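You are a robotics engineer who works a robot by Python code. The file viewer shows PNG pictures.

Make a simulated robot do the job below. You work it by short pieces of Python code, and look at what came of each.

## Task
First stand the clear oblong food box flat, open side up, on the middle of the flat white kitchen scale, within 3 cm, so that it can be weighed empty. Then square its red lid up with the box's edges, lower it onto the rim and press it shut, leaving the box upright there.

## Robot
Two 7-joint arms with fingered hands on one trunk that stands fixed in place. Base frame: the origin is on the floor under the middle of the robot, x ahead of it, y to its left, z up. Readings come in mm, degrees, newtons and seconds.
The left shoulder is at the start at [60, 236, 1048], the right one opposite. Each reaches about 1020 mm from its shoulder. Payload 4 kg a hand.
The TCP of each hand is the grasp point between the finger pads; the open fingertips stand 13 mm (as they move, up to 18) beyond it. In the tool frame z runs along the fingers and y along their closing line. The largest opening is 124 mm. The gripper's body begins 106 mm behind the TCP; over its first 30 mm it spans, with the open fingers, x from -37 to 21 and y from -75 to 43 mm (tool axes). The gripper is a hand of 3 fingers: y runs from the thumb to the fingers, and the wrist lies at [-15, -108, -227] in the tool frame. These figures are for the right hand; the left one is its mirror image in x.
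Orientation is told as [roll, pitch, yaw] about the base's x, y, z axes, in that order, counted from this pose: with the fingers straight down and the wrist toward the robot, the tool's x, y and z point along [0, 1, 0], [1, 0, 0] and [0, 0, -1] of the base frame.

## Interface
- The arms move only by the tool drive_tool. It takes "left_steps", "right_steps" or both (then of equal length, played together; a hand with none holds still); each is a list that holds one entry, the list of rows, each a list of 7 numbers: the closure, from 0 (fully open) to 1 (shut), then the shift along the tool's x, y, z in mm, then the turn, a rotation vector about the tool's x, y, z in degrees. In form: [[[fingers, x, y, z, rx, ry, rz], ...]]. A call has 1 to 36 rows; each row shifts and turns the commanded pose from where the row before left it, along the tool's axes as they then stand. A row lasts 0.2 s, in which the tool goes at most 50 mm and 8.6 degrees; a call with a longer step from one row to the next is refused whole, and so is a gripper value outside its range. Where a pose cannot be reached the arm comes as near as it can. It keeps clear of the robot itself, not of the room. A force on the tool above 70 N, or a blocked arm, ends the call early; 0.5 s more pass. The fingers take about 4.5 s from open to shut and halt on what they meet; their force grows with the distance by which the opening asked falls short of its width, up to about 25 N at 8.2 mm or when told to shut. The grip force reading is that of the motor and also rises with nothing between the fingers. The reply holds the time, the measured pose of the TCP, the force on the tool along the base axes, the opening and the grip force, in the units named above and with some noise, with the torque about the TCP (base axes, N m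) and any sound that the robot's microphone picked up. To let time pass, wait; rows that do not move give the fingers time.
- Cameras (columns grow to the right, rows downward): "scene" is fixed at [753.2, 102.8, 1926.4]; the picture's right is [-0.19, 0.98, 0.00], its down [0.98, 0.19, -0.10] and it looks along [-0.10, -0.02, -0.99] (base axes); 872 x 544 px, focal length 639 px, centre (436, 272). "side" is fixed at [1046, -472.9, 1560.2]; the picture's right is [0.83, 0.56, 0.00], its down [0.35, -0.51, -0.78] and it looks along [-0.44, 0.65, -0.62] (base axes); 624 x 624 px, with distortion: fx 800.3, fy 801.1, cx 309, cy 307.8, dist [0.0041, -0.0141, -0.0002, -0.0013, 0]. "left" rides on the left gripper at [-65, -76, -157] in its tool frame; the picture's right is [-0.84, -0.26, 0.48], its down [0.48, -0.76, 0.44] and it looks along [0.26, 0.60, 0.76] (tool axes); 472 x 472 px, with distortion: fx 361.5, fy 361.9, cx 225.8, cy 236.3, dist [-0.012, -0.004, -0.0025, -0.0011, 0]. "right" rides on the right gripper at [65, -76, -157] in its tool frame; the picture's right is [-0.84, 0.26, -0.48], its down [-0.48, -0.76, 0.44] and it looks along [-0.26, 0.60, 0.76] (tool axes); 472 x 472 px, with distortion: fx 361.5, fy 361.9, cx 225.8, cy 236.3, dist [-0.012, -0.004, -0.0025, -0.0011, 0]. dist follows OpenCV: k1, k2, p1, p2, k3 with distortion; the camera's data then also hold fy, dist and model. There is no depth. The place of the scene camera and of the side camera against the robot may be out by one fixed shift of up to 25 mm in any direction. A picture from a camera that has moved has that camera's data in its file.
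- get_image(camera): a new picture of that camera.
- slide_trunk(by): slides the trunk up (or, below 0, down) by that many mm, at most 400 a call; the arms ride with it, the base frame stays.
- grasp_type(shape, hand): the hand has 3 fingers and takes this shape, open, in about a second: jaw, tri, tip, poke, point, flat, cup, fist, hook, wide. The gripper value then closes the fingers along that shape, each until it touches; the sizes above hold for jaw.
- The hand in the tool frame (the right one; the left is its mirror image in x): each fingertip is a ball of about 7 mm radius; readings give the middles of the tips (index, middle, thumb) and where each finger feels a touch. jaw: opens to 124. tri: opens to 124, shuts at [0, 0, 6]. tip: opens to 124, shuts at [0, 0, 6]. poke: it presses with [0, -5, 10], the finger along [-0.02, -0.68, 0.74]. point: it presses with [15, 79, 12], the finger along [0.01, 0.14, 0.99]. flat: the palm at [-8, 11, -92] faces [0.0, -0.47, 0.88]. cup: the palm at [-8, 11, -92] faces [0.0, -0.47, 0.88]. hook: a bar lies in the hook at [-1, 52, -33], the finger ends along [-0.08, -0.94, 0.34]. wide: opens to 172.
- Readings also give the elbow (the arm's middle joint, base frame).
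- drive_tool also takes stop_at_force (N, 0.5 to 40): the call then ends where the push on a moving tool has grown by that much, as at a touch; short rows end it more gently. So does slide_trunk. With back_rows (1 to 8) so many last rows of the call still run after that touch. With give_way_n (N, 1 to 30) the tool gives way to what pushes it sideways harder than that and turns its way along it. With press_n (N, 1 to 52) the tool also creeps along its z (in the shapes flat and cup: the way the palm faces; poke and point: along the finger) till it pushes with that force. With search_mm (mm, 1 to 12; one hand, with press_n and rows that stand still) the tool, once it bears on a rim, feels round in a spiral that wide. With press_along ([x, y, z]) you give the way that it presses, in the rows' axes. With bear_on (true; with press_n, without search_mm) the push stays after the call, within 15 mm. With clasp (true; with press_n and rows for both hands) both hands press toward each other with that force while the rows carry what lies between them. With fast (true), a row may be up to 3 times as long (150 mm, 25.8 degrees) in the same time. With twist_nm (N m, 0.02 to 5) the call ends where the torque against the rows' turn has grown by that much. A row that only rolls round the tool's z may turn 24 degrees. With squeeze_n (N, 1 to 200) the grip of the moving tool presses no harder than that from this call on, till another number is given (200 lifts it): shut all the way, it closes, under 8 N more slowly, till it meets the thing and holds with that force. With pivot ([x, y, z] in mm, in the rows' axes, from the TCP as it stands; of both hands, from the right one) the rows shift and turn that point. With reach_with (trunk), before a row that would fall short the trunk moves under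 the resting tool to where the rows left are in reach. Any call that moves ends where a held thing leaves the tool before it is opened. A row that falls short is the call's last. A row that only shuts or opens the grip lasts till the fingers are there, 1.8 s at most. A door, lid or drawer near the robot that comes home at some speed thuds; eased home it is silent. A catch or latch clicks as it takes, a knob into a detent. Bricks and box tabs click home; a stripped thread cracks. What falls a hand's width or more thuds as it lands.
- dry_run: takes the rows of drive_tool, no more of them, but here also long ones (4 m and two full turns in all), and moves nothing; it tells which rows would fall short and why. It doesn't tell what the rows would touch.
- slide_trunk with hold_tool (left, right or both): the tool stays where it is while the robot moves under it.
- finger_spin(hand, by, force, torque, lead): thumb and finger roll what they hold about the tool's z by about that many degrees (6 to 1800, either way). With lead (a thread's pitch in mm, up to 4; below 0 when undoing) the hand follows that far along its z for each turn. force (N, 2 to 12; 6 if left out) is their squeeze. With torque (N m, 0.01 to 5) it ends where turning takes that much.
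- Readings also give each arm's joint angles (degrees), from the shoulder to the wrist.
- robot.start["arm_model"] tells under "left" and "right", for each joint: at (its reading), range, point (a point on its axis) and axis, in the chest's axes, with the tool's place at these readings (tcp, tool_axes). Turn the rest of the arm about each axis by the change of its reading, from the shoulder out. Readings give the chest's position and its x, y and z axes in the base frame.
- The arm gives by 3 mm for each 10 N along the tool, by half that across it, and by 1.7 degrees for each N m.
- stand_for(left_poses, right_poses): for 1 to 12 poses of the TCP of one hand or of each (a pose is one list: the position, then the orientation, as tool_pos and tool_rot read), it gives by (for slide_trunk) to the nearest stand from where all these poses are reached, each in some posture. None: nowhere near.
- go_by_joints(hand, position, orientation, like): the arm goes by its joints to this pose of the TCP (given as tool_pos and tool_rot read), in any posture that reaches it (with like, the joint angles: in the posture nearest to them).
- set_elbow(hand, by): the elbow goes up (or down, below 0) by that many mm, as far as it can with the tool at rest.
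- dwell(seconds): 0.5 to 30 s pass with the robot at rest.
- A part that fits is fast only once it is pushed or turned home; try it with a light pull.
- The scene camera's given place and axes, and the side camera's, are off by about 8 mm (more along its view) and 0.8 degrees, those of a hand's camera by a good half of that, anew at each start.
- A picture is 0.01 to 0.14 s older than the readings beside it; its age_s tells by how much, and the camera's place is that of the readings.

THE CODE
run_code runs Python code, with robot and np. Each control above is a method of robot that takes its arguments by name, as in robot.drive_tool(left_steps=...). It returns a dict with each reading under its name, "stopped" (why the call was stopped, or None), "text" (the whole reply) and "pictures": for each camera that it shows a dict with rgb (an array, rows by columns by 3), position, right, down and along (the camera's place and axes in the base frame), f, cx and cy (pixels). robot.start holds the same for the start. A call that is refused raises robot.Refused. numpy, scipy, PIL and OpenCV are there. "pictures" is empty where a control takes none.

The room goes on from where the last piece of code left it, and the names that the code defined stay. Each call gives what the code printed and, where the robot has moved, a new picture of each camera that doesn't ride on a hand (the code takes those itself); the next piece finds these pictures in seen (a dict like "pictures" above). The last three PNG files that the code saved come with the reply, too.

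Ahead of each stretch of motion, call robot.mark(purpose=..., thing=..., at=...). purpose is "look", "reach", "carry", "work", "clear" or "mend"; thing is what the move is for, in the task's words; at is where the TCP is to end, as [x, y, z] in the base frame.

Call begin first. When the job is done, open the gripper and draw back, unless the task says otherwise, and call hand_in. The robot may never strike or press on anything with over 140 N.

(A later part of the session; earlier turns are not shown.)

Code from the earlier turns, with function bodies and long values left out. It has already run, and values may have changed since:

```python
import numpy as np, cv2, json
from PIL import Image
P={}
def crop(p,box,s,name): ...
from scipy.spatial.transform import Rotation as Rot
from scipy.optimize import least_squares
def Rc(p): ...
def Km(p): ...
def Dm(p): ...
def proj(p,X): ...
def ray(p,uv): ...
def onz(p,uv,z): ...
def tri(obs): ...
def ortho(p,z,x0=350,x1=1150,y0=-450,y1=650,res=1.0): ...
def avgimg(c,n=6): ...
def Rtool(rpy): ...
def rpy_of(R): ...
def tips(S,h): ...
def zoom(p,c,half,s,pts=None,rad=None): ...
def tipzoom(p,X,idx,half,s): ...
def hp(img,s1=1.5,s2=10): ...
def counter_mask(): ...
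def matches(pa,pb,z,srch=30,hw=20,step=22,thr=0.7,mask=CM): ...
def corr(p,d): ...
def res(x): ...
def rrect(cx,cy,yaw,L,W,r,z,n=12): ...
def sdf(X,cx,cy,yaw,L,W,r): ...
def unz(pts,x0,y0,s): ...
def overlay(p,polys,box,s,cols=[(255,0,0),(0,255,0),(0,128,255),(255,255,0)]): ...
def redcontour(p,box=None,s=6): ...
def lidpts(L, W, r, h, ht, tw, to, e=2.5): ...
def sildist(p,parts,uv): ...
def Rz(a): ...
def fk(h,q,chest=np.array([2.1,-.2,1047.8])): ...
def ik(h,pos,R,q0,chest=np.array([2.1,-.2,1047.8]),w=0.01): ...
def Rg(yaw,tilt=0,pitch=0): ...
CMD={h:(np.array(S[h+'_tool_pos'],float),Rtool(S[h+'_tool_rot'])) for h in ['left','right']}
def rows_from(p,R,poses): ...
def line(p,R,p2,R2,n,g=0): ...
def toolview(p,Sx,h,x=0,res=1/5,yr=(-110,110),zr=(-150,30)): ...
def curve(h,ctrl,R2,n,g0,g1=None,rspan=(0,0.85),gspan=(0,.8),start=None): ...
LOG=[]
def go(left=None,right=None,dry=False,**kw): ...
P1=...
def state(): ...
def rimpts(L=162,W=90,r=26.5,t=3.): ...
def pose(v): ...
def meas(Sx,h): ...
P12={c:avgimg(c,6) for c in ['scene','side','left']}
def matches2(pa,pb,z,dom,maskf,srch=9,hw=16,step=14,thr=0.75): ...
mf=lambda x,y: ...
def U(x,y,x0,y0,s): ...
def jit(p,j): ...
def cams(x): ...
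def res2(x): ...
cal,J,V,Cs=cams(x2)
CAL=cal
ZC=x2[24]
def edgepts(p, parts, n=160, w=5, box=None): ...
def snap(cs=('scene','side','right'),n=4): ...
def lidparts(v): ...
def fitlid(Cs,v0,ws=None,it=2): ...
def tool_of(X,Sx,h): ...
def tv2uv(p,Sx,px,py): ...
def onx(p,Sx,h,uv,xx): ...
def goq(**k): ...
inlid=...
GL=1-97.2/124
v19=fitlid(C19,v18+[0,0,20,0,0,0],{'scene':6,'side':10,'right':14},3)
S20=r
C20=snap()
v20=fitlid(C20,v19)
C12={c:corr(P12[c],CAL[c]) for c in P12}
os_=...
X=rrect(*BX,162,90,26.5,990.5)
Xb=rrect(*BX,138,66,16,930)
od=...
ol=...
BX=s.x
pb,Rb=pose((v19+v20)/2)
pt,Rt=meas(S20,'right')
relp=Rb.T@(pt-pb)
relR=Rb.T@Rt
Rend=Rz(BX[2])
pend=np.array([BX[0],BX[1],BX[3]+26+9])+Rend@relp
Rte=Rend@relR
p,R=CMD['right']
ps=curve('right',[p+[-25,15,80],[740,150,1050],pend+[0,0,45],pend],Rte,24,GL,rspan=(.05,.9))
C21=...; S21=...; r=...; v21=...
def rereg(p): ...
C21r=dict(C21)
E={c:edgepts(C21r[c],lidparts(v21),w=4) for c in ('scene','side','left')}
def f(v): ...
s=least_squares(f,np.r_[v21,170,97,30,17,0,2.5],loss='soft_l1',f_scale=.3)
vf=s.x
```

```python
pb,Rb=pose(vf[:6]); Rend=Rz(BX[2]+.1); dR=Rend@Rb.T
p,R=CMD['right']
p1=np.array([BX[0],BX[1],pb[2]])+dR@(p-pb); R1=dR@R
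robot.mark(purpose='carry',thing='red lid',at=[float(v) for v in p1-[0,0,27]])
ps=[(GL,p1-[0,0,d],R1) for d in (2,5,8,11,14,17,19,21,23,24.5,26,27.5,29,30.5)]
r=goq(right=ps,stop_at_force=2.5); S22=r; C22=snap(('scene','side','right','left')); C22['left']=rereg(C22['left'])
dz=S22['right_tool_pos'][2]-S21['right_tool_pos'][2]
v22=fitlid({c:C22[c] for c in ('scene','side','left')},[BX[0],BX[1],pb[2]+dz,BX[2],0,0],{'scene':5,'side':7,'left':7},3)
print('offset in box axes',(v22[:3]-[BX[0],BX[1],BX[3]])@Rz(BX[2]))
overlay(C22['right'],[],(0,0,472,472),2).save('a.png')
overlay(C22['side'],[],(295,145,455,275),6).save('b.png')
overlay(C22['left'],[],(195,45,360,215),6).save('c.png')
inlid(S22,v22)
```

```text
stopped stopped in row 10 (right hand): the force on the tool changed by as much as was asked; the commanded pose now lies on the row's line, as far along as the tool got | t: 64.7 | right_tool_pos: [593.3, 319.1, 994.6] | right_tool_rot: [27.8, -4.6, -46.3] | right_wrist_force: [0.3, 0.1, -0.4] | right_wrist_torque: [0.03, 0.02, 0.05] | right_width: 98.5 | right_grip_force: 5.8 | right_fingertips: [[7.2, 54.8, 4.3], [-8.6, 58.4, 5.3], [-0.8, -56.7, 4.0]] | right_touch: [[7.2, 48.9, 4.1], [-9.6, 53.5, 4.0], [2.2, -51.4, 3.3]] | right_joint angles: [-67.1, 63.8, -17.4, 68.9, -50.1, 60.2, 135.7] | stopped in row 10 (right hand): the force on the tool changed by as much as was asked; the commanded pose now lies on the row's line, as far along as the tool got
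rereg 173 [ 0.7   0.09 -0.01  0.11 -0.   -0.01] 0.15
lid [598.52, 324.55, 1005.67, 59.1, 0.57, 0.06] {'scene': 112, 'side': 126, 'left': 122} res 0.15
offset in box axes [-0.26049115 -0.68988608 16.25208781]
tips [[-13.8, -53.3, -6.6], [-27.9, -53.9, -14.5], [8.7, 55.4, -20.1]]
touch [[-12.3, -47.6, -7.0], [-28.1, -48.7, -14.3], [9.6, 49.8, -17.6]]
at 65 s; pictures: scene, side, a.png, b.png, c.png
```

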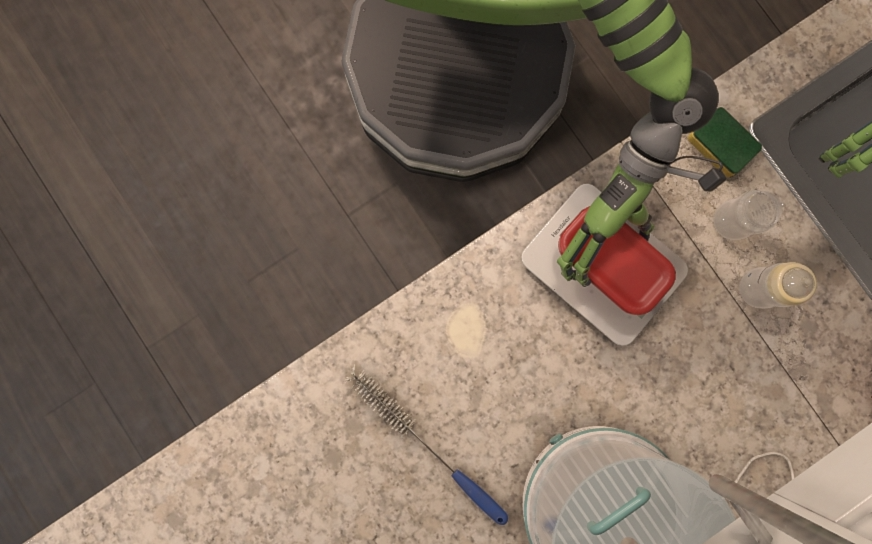

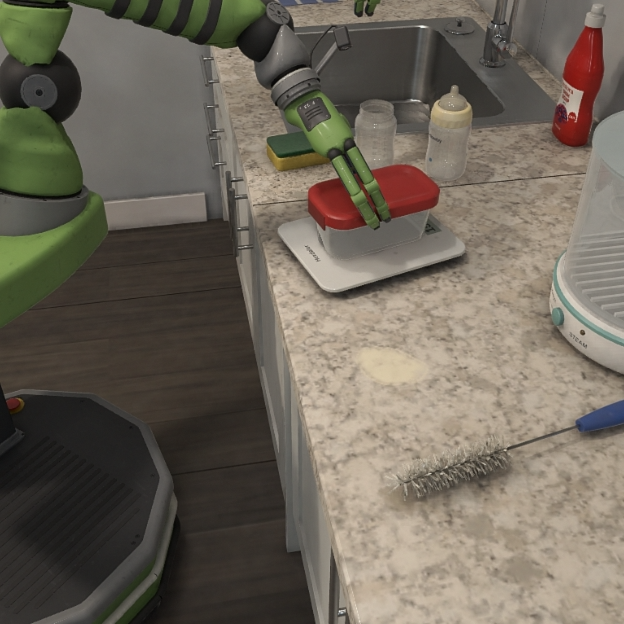

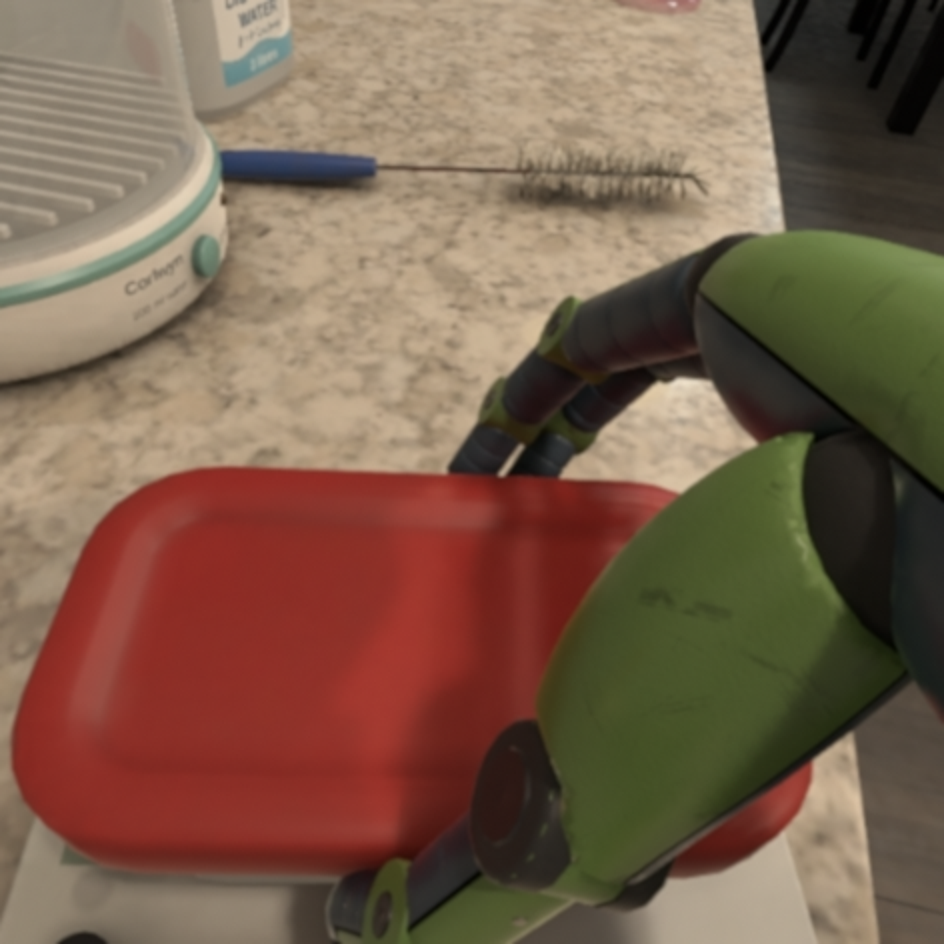

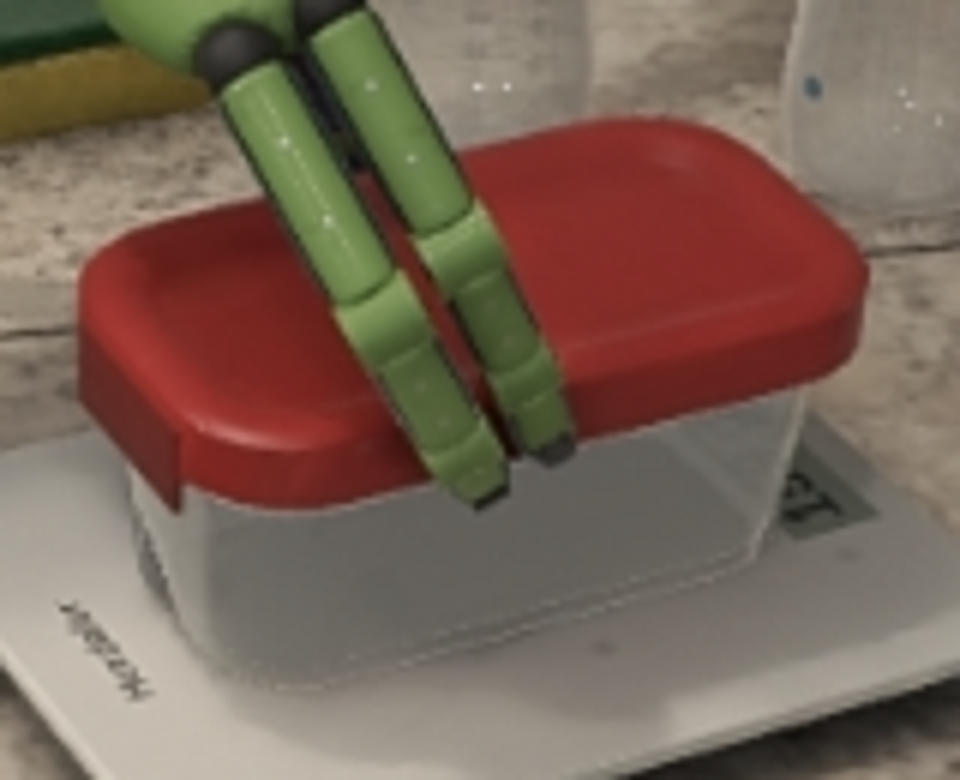

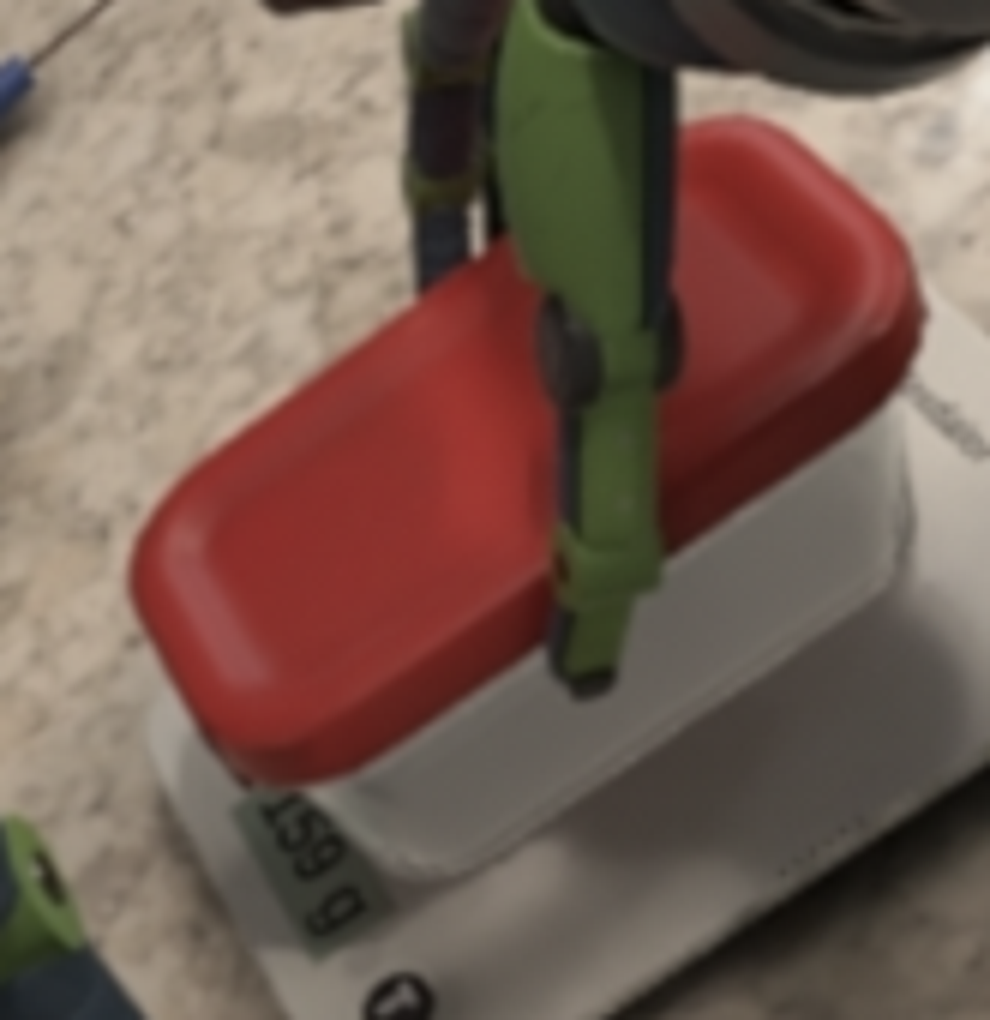

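```python
def relcam(Cx,v0):
    v=fitlid({'right':Cx['right']},v0,None,2); p,R=pose(v); c=Cx['right']; return Rc(c).T@(p-c['position']),Rc(c).T@R
a=relcam(C21,v21);b=relcam(C22,v22)
print('lid shift in hand (lid axes)',a[1].T@(b[0]-a[0]),Rot.from_matrix(a[1].T@b[1]).as_rotvec(degrees=True))
print('cam move',C22['right']['position']-C21['right']['position'])
def diff(a,b,box,s):
    d=(a['rgb'].astype('f4').mean(2)-b['rgb'].astype('f4').mean(2))*6+128
    return np.array(overlay({'rgb':np.dstack([np.clip(d,0,255).astype('u1')]*3)},[],box,s))
Image.fromarray(np.vstack([diff(C22['side'],C21['side'],(300,205,450,270),8),diff(C12['side'],P['side'],(300,170,450,270),8)])).save('a.png')
Image.fromarray(diff(C12['scene'],P1['scene'],(540,195,690,335),7)).save('b.png')
```

```text
lid [596.88, 325.34, 1023.63, 58.96, -0.73, 0.41] {'right': 97} res 0.18
lid [598.44, 324.39, 1004.4, 58.83, 1.36, 0.06] {'right': 96} res 0.2
lid shift in hand (lid axes) [ 0.12364815 -0.30435344  0.68281313] [ 0.86445382 -0.54033275 -0.65750373]
cam move [  3.72162436  -2.79199107 -18.06340526]
at 65 s; pictures: a.png, b.png
```

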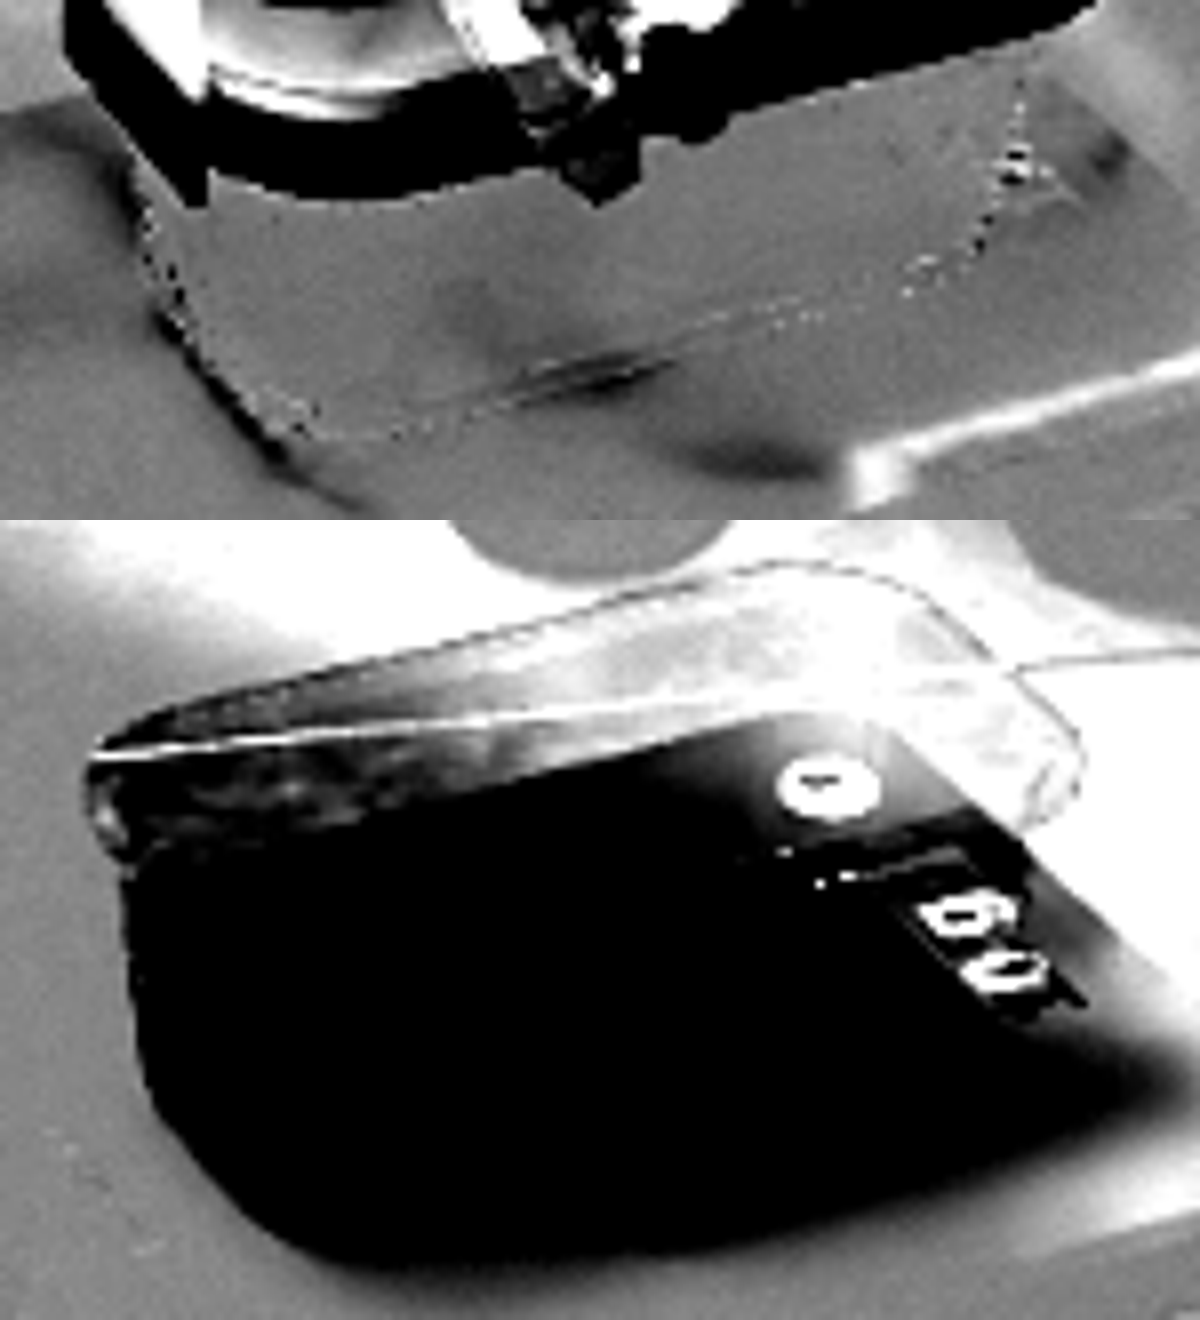

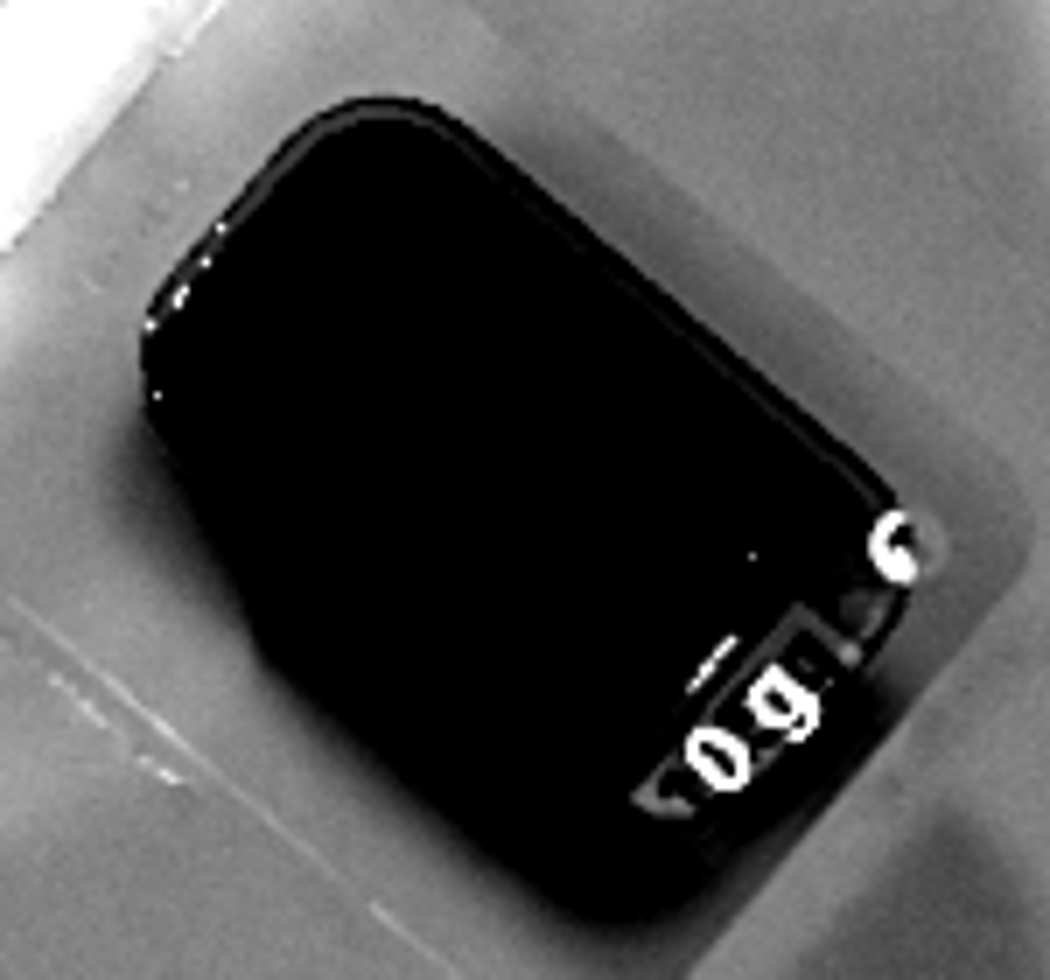

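```python
bx=Rz(BX[2])[:,0]; by=Rz(BX[2])[:,1]
p,R=CMD['right']; R1=Rz(.25)@R; p1=p+.9*by+.25*bx
robot.mark(purpose='carry',thing='red lid',at=[float(v) for v in p1-[0,0,5]])
r=goq(right=[(GL,p1-[0,0,d],R1) for d in (0,1,2,3,4,5,6,7,8,9,10,11)],stop_at_force=3.5); S23=r; C23=snap(('scene','side','right','left')); C23['left']=rereg(C23['left'])
dz=S23['right_tool_pos'][2]-S22['right_tool_pos'][2]
v23=fitlid({c:C23[c] for c in ('scene','side','left')},v22+[0,0,dz,0,0,0],{'scene':5,'side':7,'left':7},3)
print('offset in box axes',(v23[:3]-[BX[0],BX[1],BX[3]])@Rz(BX[2]))
overlay(C23['side'],[],(295,145,455,275),6).save('b.png')
overlay(C23['left'],[],(195,45,360,215),6).save('c.png')
inlid(S23,v23)
```

```text
stopped stopped in row 12 (right hand): the force on the tool changed by as much as was asked; the commanded pose now lies on the row's line, as far along as the tool got | t: 67.9 | right_tool_pos: [592.9, 320.7, 985.9] | right_tool_rot: [27.9, -4.7, -46.3] | right_wrist_force: [-0.3, -0.4, 1.3] | right_wrist_torque: [0.01, -0.02, 0.03] | right_width: 99.9 | right_grip_force: 3.4 | right_fingertips: [[7.2, 54.8, 4.3], [-8.6, 58.4, 5.3], [-0.8, -56.7, 4.0]] | right_touch: [[6.9, 49.1, 4.2], [-10.4, 52.2, 2.6], [1.6, -50.9, 2.3]] | right_joint angles: [-67.3, 64.4, -17.7, 69.3, -50.3, 59.5, 136.6] | stopped in row 12 (right hand): the force on the tool changed by as much as was asked; the commanded pose now lies on the row's line, as far along as the tool got
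rereg 173 [ 0.68 -0.01  0.07  0.12  0.01 -0.  ] 0.14
lid [597.5, 325.47, 997.61, 58.67, -0.02, 0.19] {'scene': 111, 'side': 125, 'left': 120} res 0.12
offset in box axes [0.00717092 0.66468979 8.18671513]
tips [[-12.5, -53.5, -7.7], [-26.6, -54.1, -15.7], [9.2, 55.4, -20.2]]
touch [[-11.3, -47.9, -8.2], [-27.7, -47.3, -14.7], [9.1, 49.7, -17.1]]
at 68 s; pictures: scene, side, b.png, c.png
```

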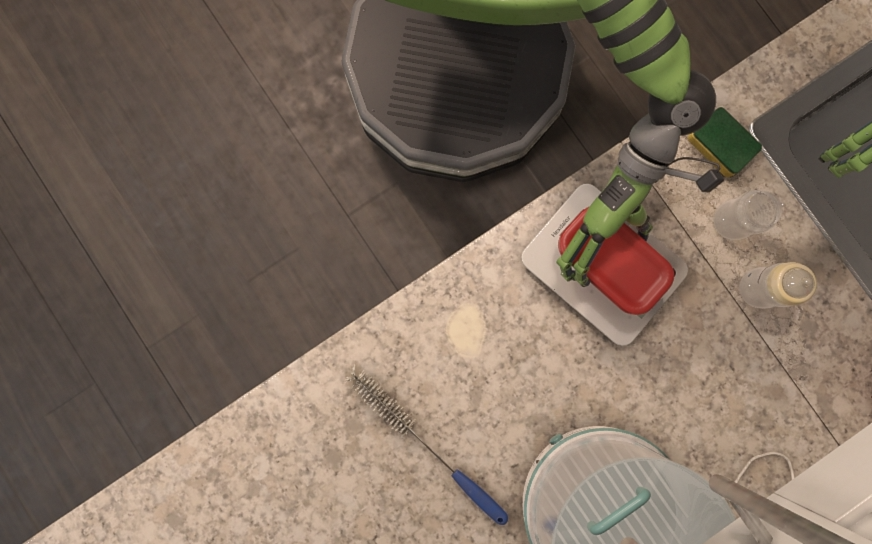

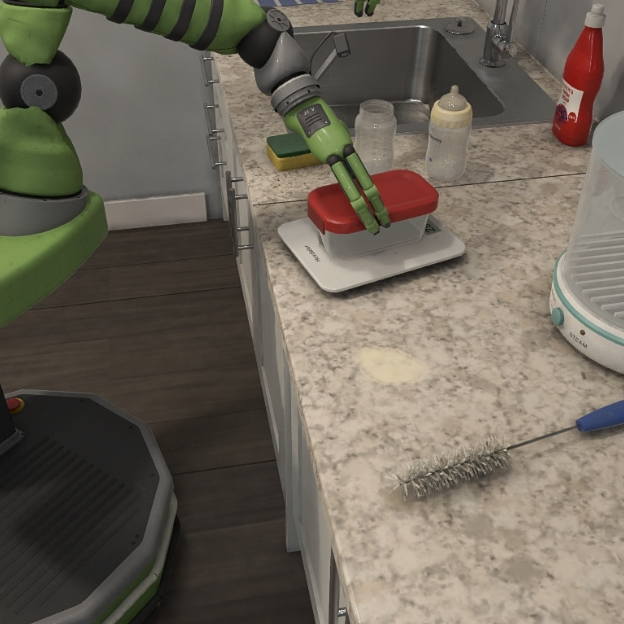

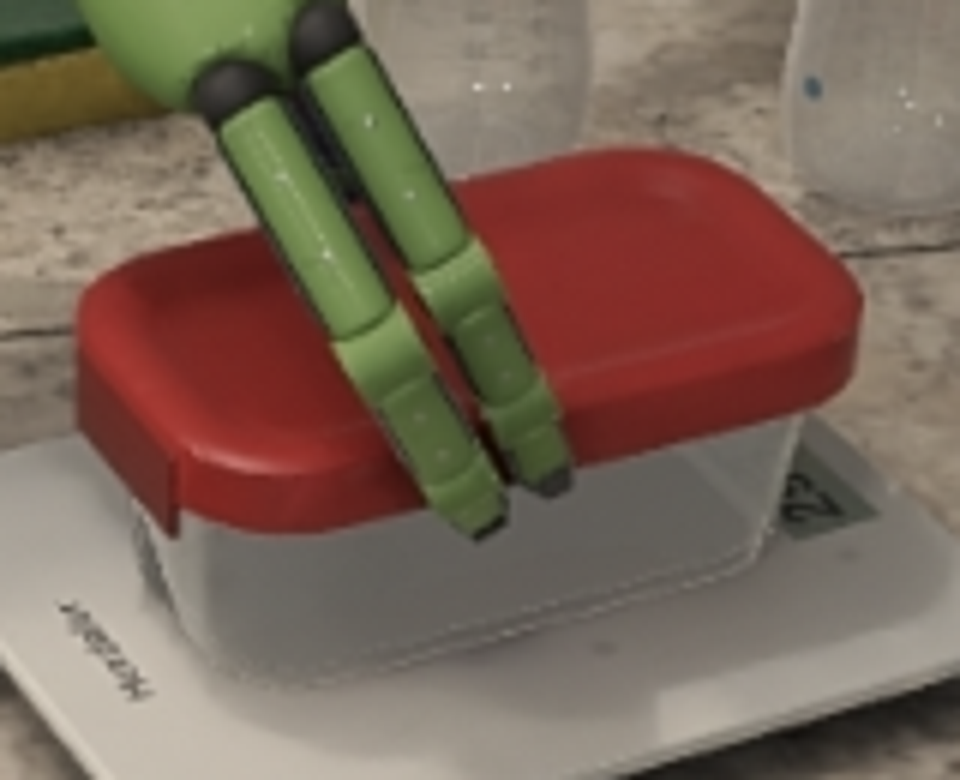

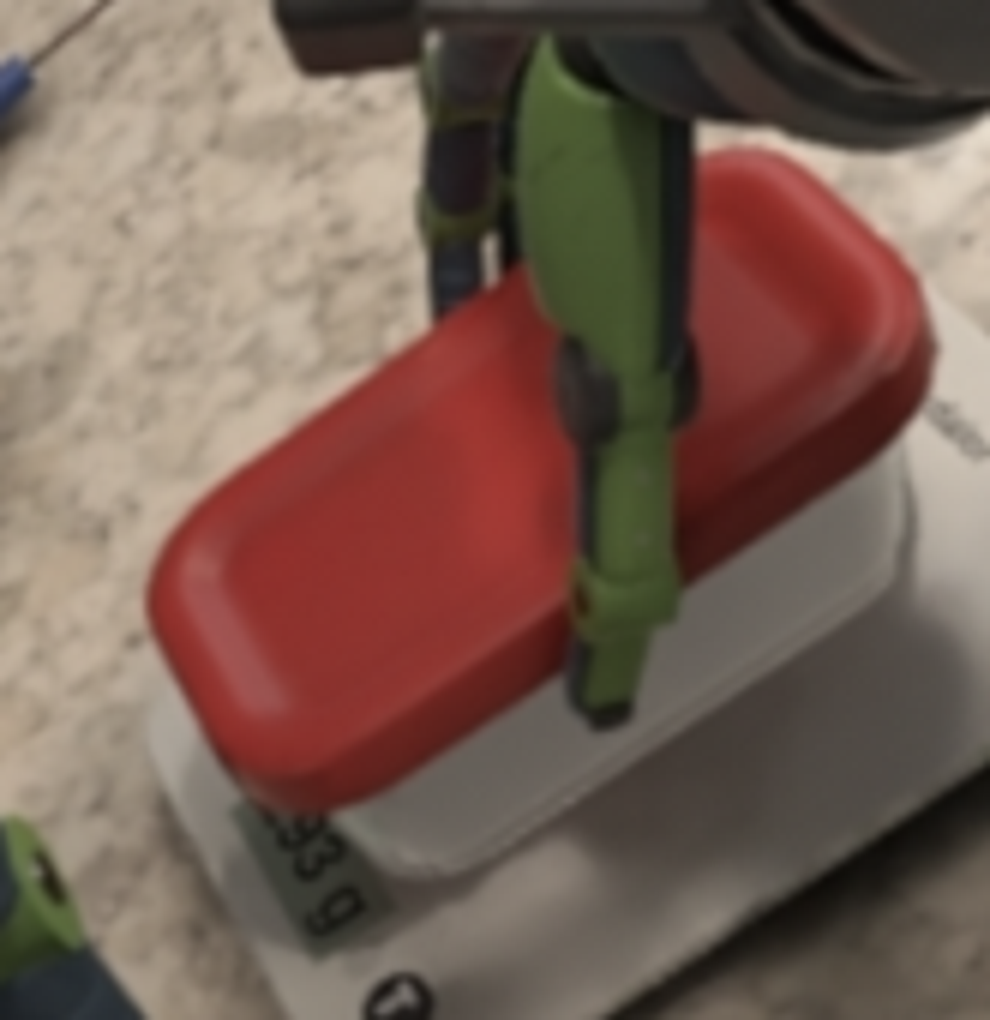

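```python
p,R=CMD['right']; go_=1-112/124
RP=Rg(-8,0,5); pP=np.array([v23[0],v23[1],1017.])
ps=[(go_,p,R)]+[(go_,p+[0,0,d],R) for d in (6,17,29)]
ps+=curve('right',[p+[0,0,42],pP+[0,0,14],pP],RP,20,1,1,start=(p+[0,0,29],R),rspan=(0.05,.9))
r=go(right=ps+line(pP,RP,pP-[0,0,30],RP,2,1),dry=True)
print(ik('right',pP,RP,np.array(S23['right_joint angles'])))
if 'every row is in reach' in r['text']:
    robot.mark(purpose='clear',thing='red lid',at=[float(v) for v in p+[0,0,29]])
    r=goq(right=ps[:4])
    if not r['stopped']:
        robot.mark(purpose='reach',thing='red lid',at=[float(v) for v in pP])
        r=goq(right=ps[4:],squeeze_n=200)
    S24=r; C24=snap(('scene','side','right','left')); C24['left']=rereg(C24['left'])
    v24=fitlid({c:C24[c] for c in ('scene','side','left')},v23,{'scene':5,'side':7,'left':7},3)
    print('offset in box axes',(v24[:3]-[BX[0],BX[1],BX[3]])@Rz(BX[2]))
    overlay(C24['side'],[],(295,125,455,275),6).save('b.png')
    overlay(C24['left'],[],(195,45,360,215),6).save('c.png')
    inlid(S24,v24)
```

```text
right max step 15.0 3.9
every row is in reach
right fingertips at the last pose, as now bent (base frame): [[651.0, 326.0, 978.0], [653.0, 308.0, 977.0], [541.0, 333.0, 988.0]]
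(array([-52.91964921,  69.37117548,   0.19256031,  42.69853386,
       -42.25589605,  71.61462744,  70.4251874 ]), np.float64(0.005070794226429965))
stopped None | t: 70.1 | right_tool_pos: [593.3, 319.5, 1013.9] | right_tool_rot: [27.8, -4.6, -46.3] | right_wrist_force: [0.4, 0.1, 0.2] | right_wrist_torque: [0.0, 0.0, -0.02] | right_width: 112.7 | right_grip_force: 0.0 | right_fingertips: [[8.0, 63.2, 4.6], [-7.9, 62.0, 5.3], [-0.6, -63.8, 3.9]] | right_joint angles: [-67.4, 63.0, -17.3, 67.3, -49.3, 61.9, 133.7] | heard: snap
stopped None | t: 78.1 | right_tool_pos: [598.4, 325.7, 1016.5] | right_tool_rot: [-0.3, 5.1, -8.1] | right_wrist_force: [0.6, -1.0, -0.5] | right_wrist_torque: [-0.03, -0.01, 0.01] | right_width: 0.0 | right_grip_force: 2.6 | right_fingertips: [[8.2, 2.9, 5.3], [-8.4, 2.8, 5.3], [0.6, -6.9, 7.2]] | right_joint angles: [-53.0, 68.8, 0.0, 43.5, -42.1, 71.6, 70.5]
rereg 225 [ 0.84 -0.11 -0.05  0.12  0.01  0.  ] 0.14
lid [597.29, 326.26, 997.57, 58.51, 0.12, 0.15] {'scene': 134, 'side': 119, 'left': 122} res 0.13
offset in box axes [0.58241426 1.24270765 8.15158212]
tips [[8.5, -0.2, 13.4], [-6.8, -6.7, 13.4], [-2.4, 5.9, 12.3]]
at 78 s; pictures: scene, side, b.png, c.png
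```

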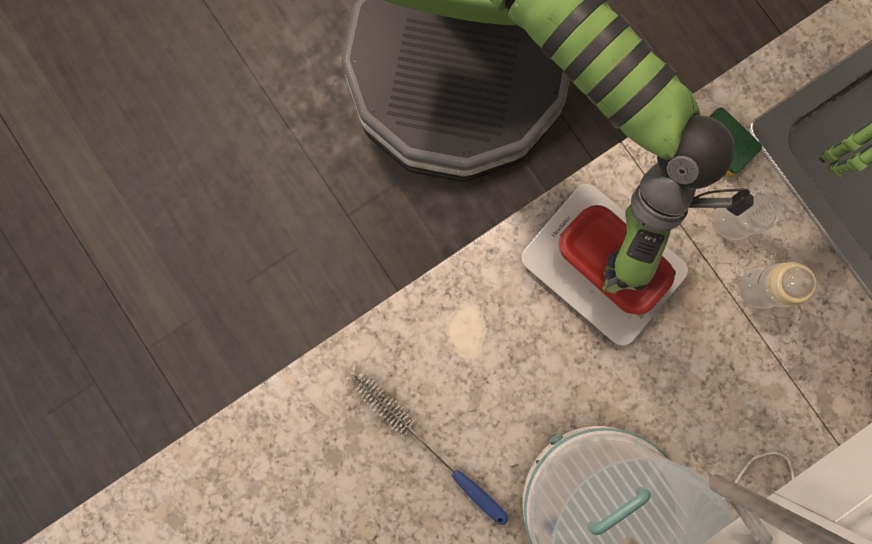

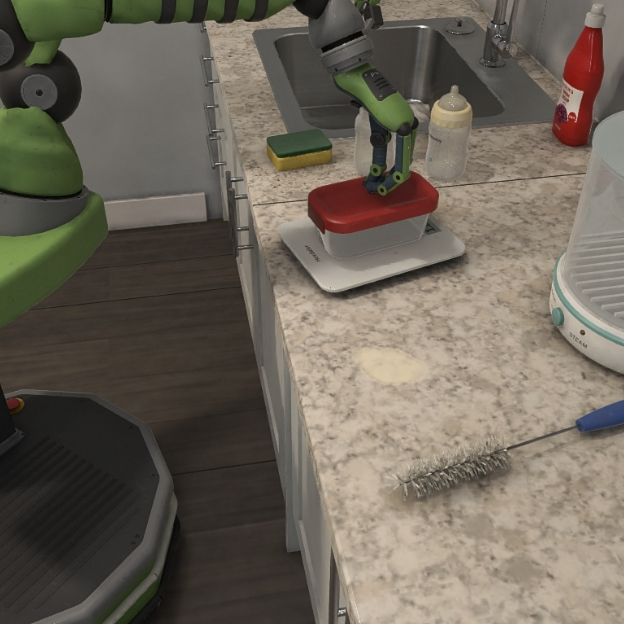

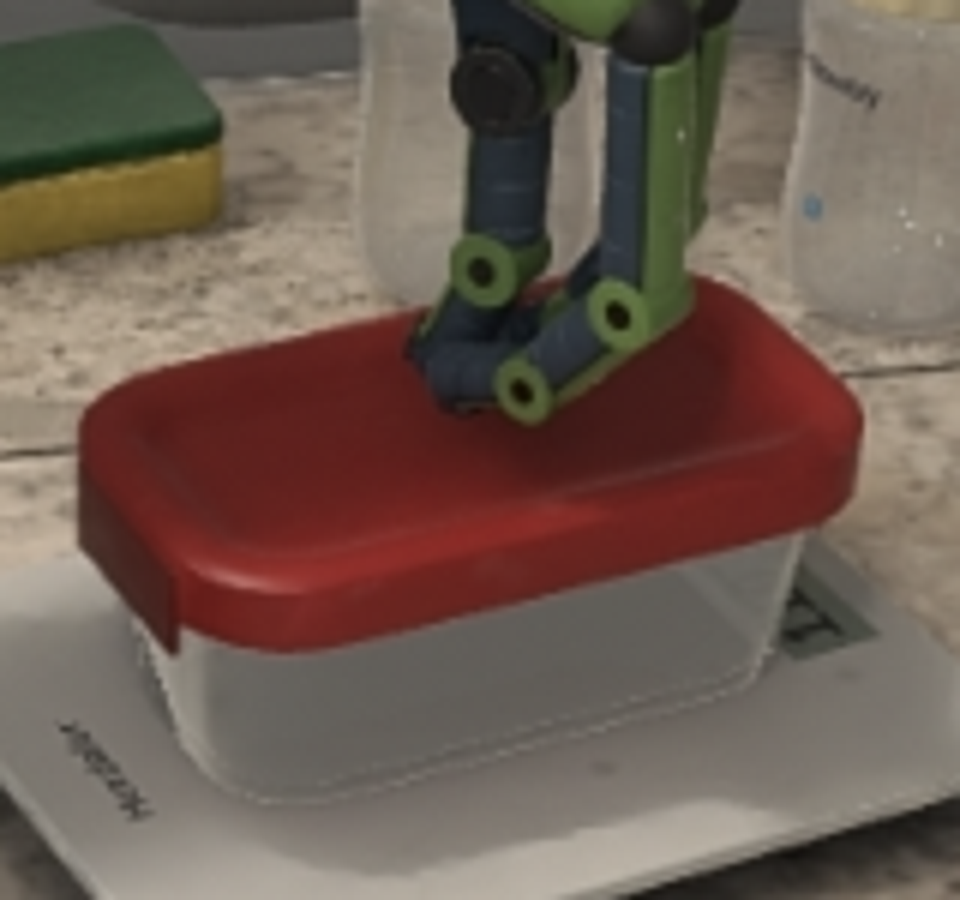

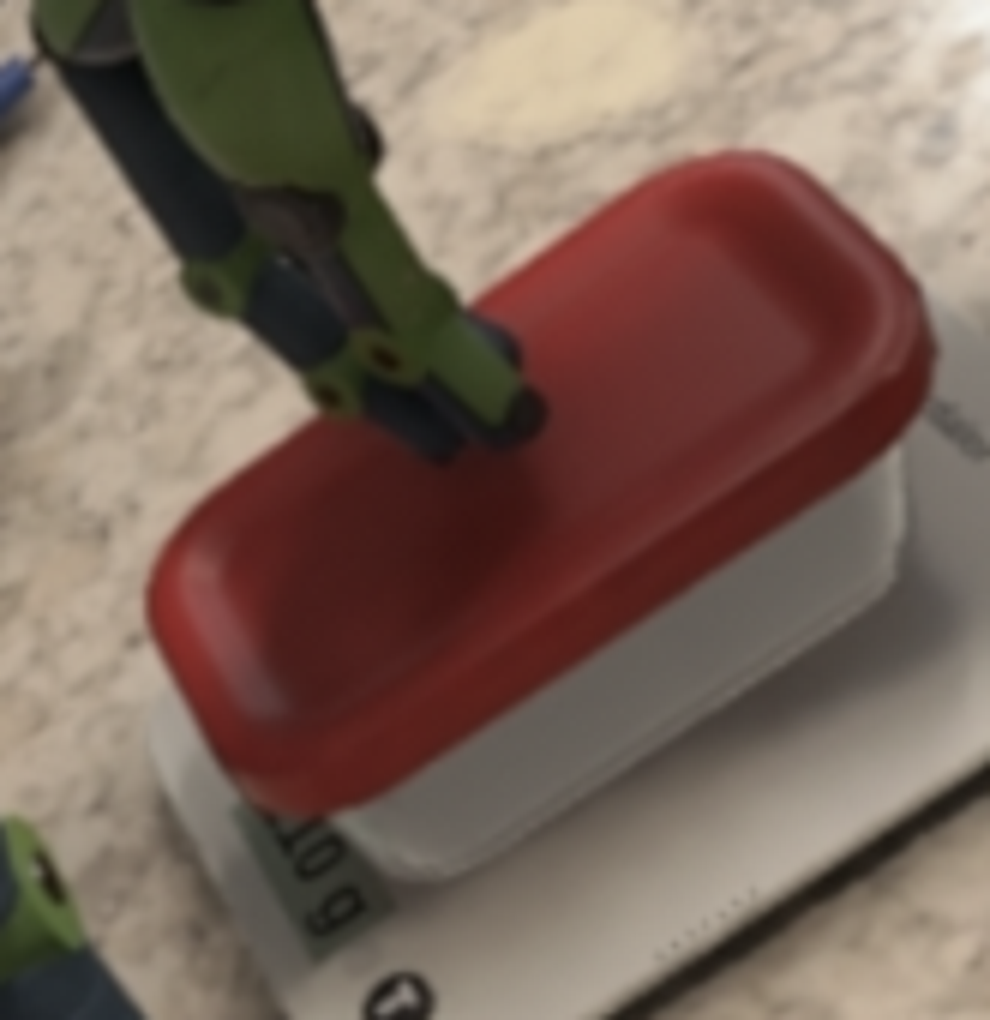

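```python
Image.fromarray(np.hstack([diff(C23['scene'],C21['scene'],(510,175,700,355),4),diff(C24['scene'],C23['scene'],(510,175,700,355),4)])).save('a.png')
print([ (q['t'],q.get('heard')) for q in LOG if 'heard' in q['text']])
p,R=CMD['right']
robot.mark(purpose='work',thing='red lid',at=[float(p[0]),float(p[1]),1000.])
r=goq(right=[(1,p-[0,0,d],R) for d in np.r_[3,6,np.arange(8,36,1.5)]],stop_at_force=25); S25=r
C25=snap(('scene','side','right','left')); C25['left']=rereg(C25['left'])
v25=fitlid({c:C25[c] for c in ('scene','side','left')},v24,{'scene':5,'side':7,'left':7},3)
print('offset in box axes',(v25[:3]-[BX[0],BX[1],BX[3]])@Rz(BX[2]))
overlay(C25['side'],[],(295,125,455,275),6).save('b.png')
overlay(C25['left'],[],(195,45,360,215),6).save('c.png')
inlid(S25,v25)
```

```text
[(70.1, 'snap')]
stopped stopped in row 18 (right hand): the force on the tool changed by as much as was asked; the commanded pose now lies on the row's line, as far along as the tool got | t: 82.1 | right_tool_pos: [597.4, 326.9, 1005.3] | right_tool_rot: [0.4, 5.0, -8.1] | right_wrist_force: [-0.9, -0.1, 3.9] | right_wrist_torque: [0.02, 0.04, 0.0] | right_width: 0.0 | right_grip_force: 25.0 | right_fingertips: [[8.4, 1.0, 3.6], [-10.1, 2.8, 4.5], [-1.5, -3.3, 6.7]] | right_joint angles: [-53.0, 68.4, -0.5, 45.9, -42.2, 69.2, 72.0] | stopped in row 18 (right hand): the force on the tool changed by as much as was asked; the commanded pose now lies on the row's line, as far along as the tool got
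rereg 211 [ 0.8  -0.1  -0.15  0.12  0.01  0.01] 0.14
lid [597.98, 326.23, 997.52, 58.46, 0.1, 0.16] {'scene': 132, 'side': 126, 'left': 121} res 0.13
offset in box axes [0.90540812 0.63055801 8.10307528]
tips [[8.3, 3.6, 4.2], [-8.0, -5.3, 3.0], [-2.6, 3.8, 1.4]]
at 82 s; pictures: scene, side, a.png, b.png, c.png
```

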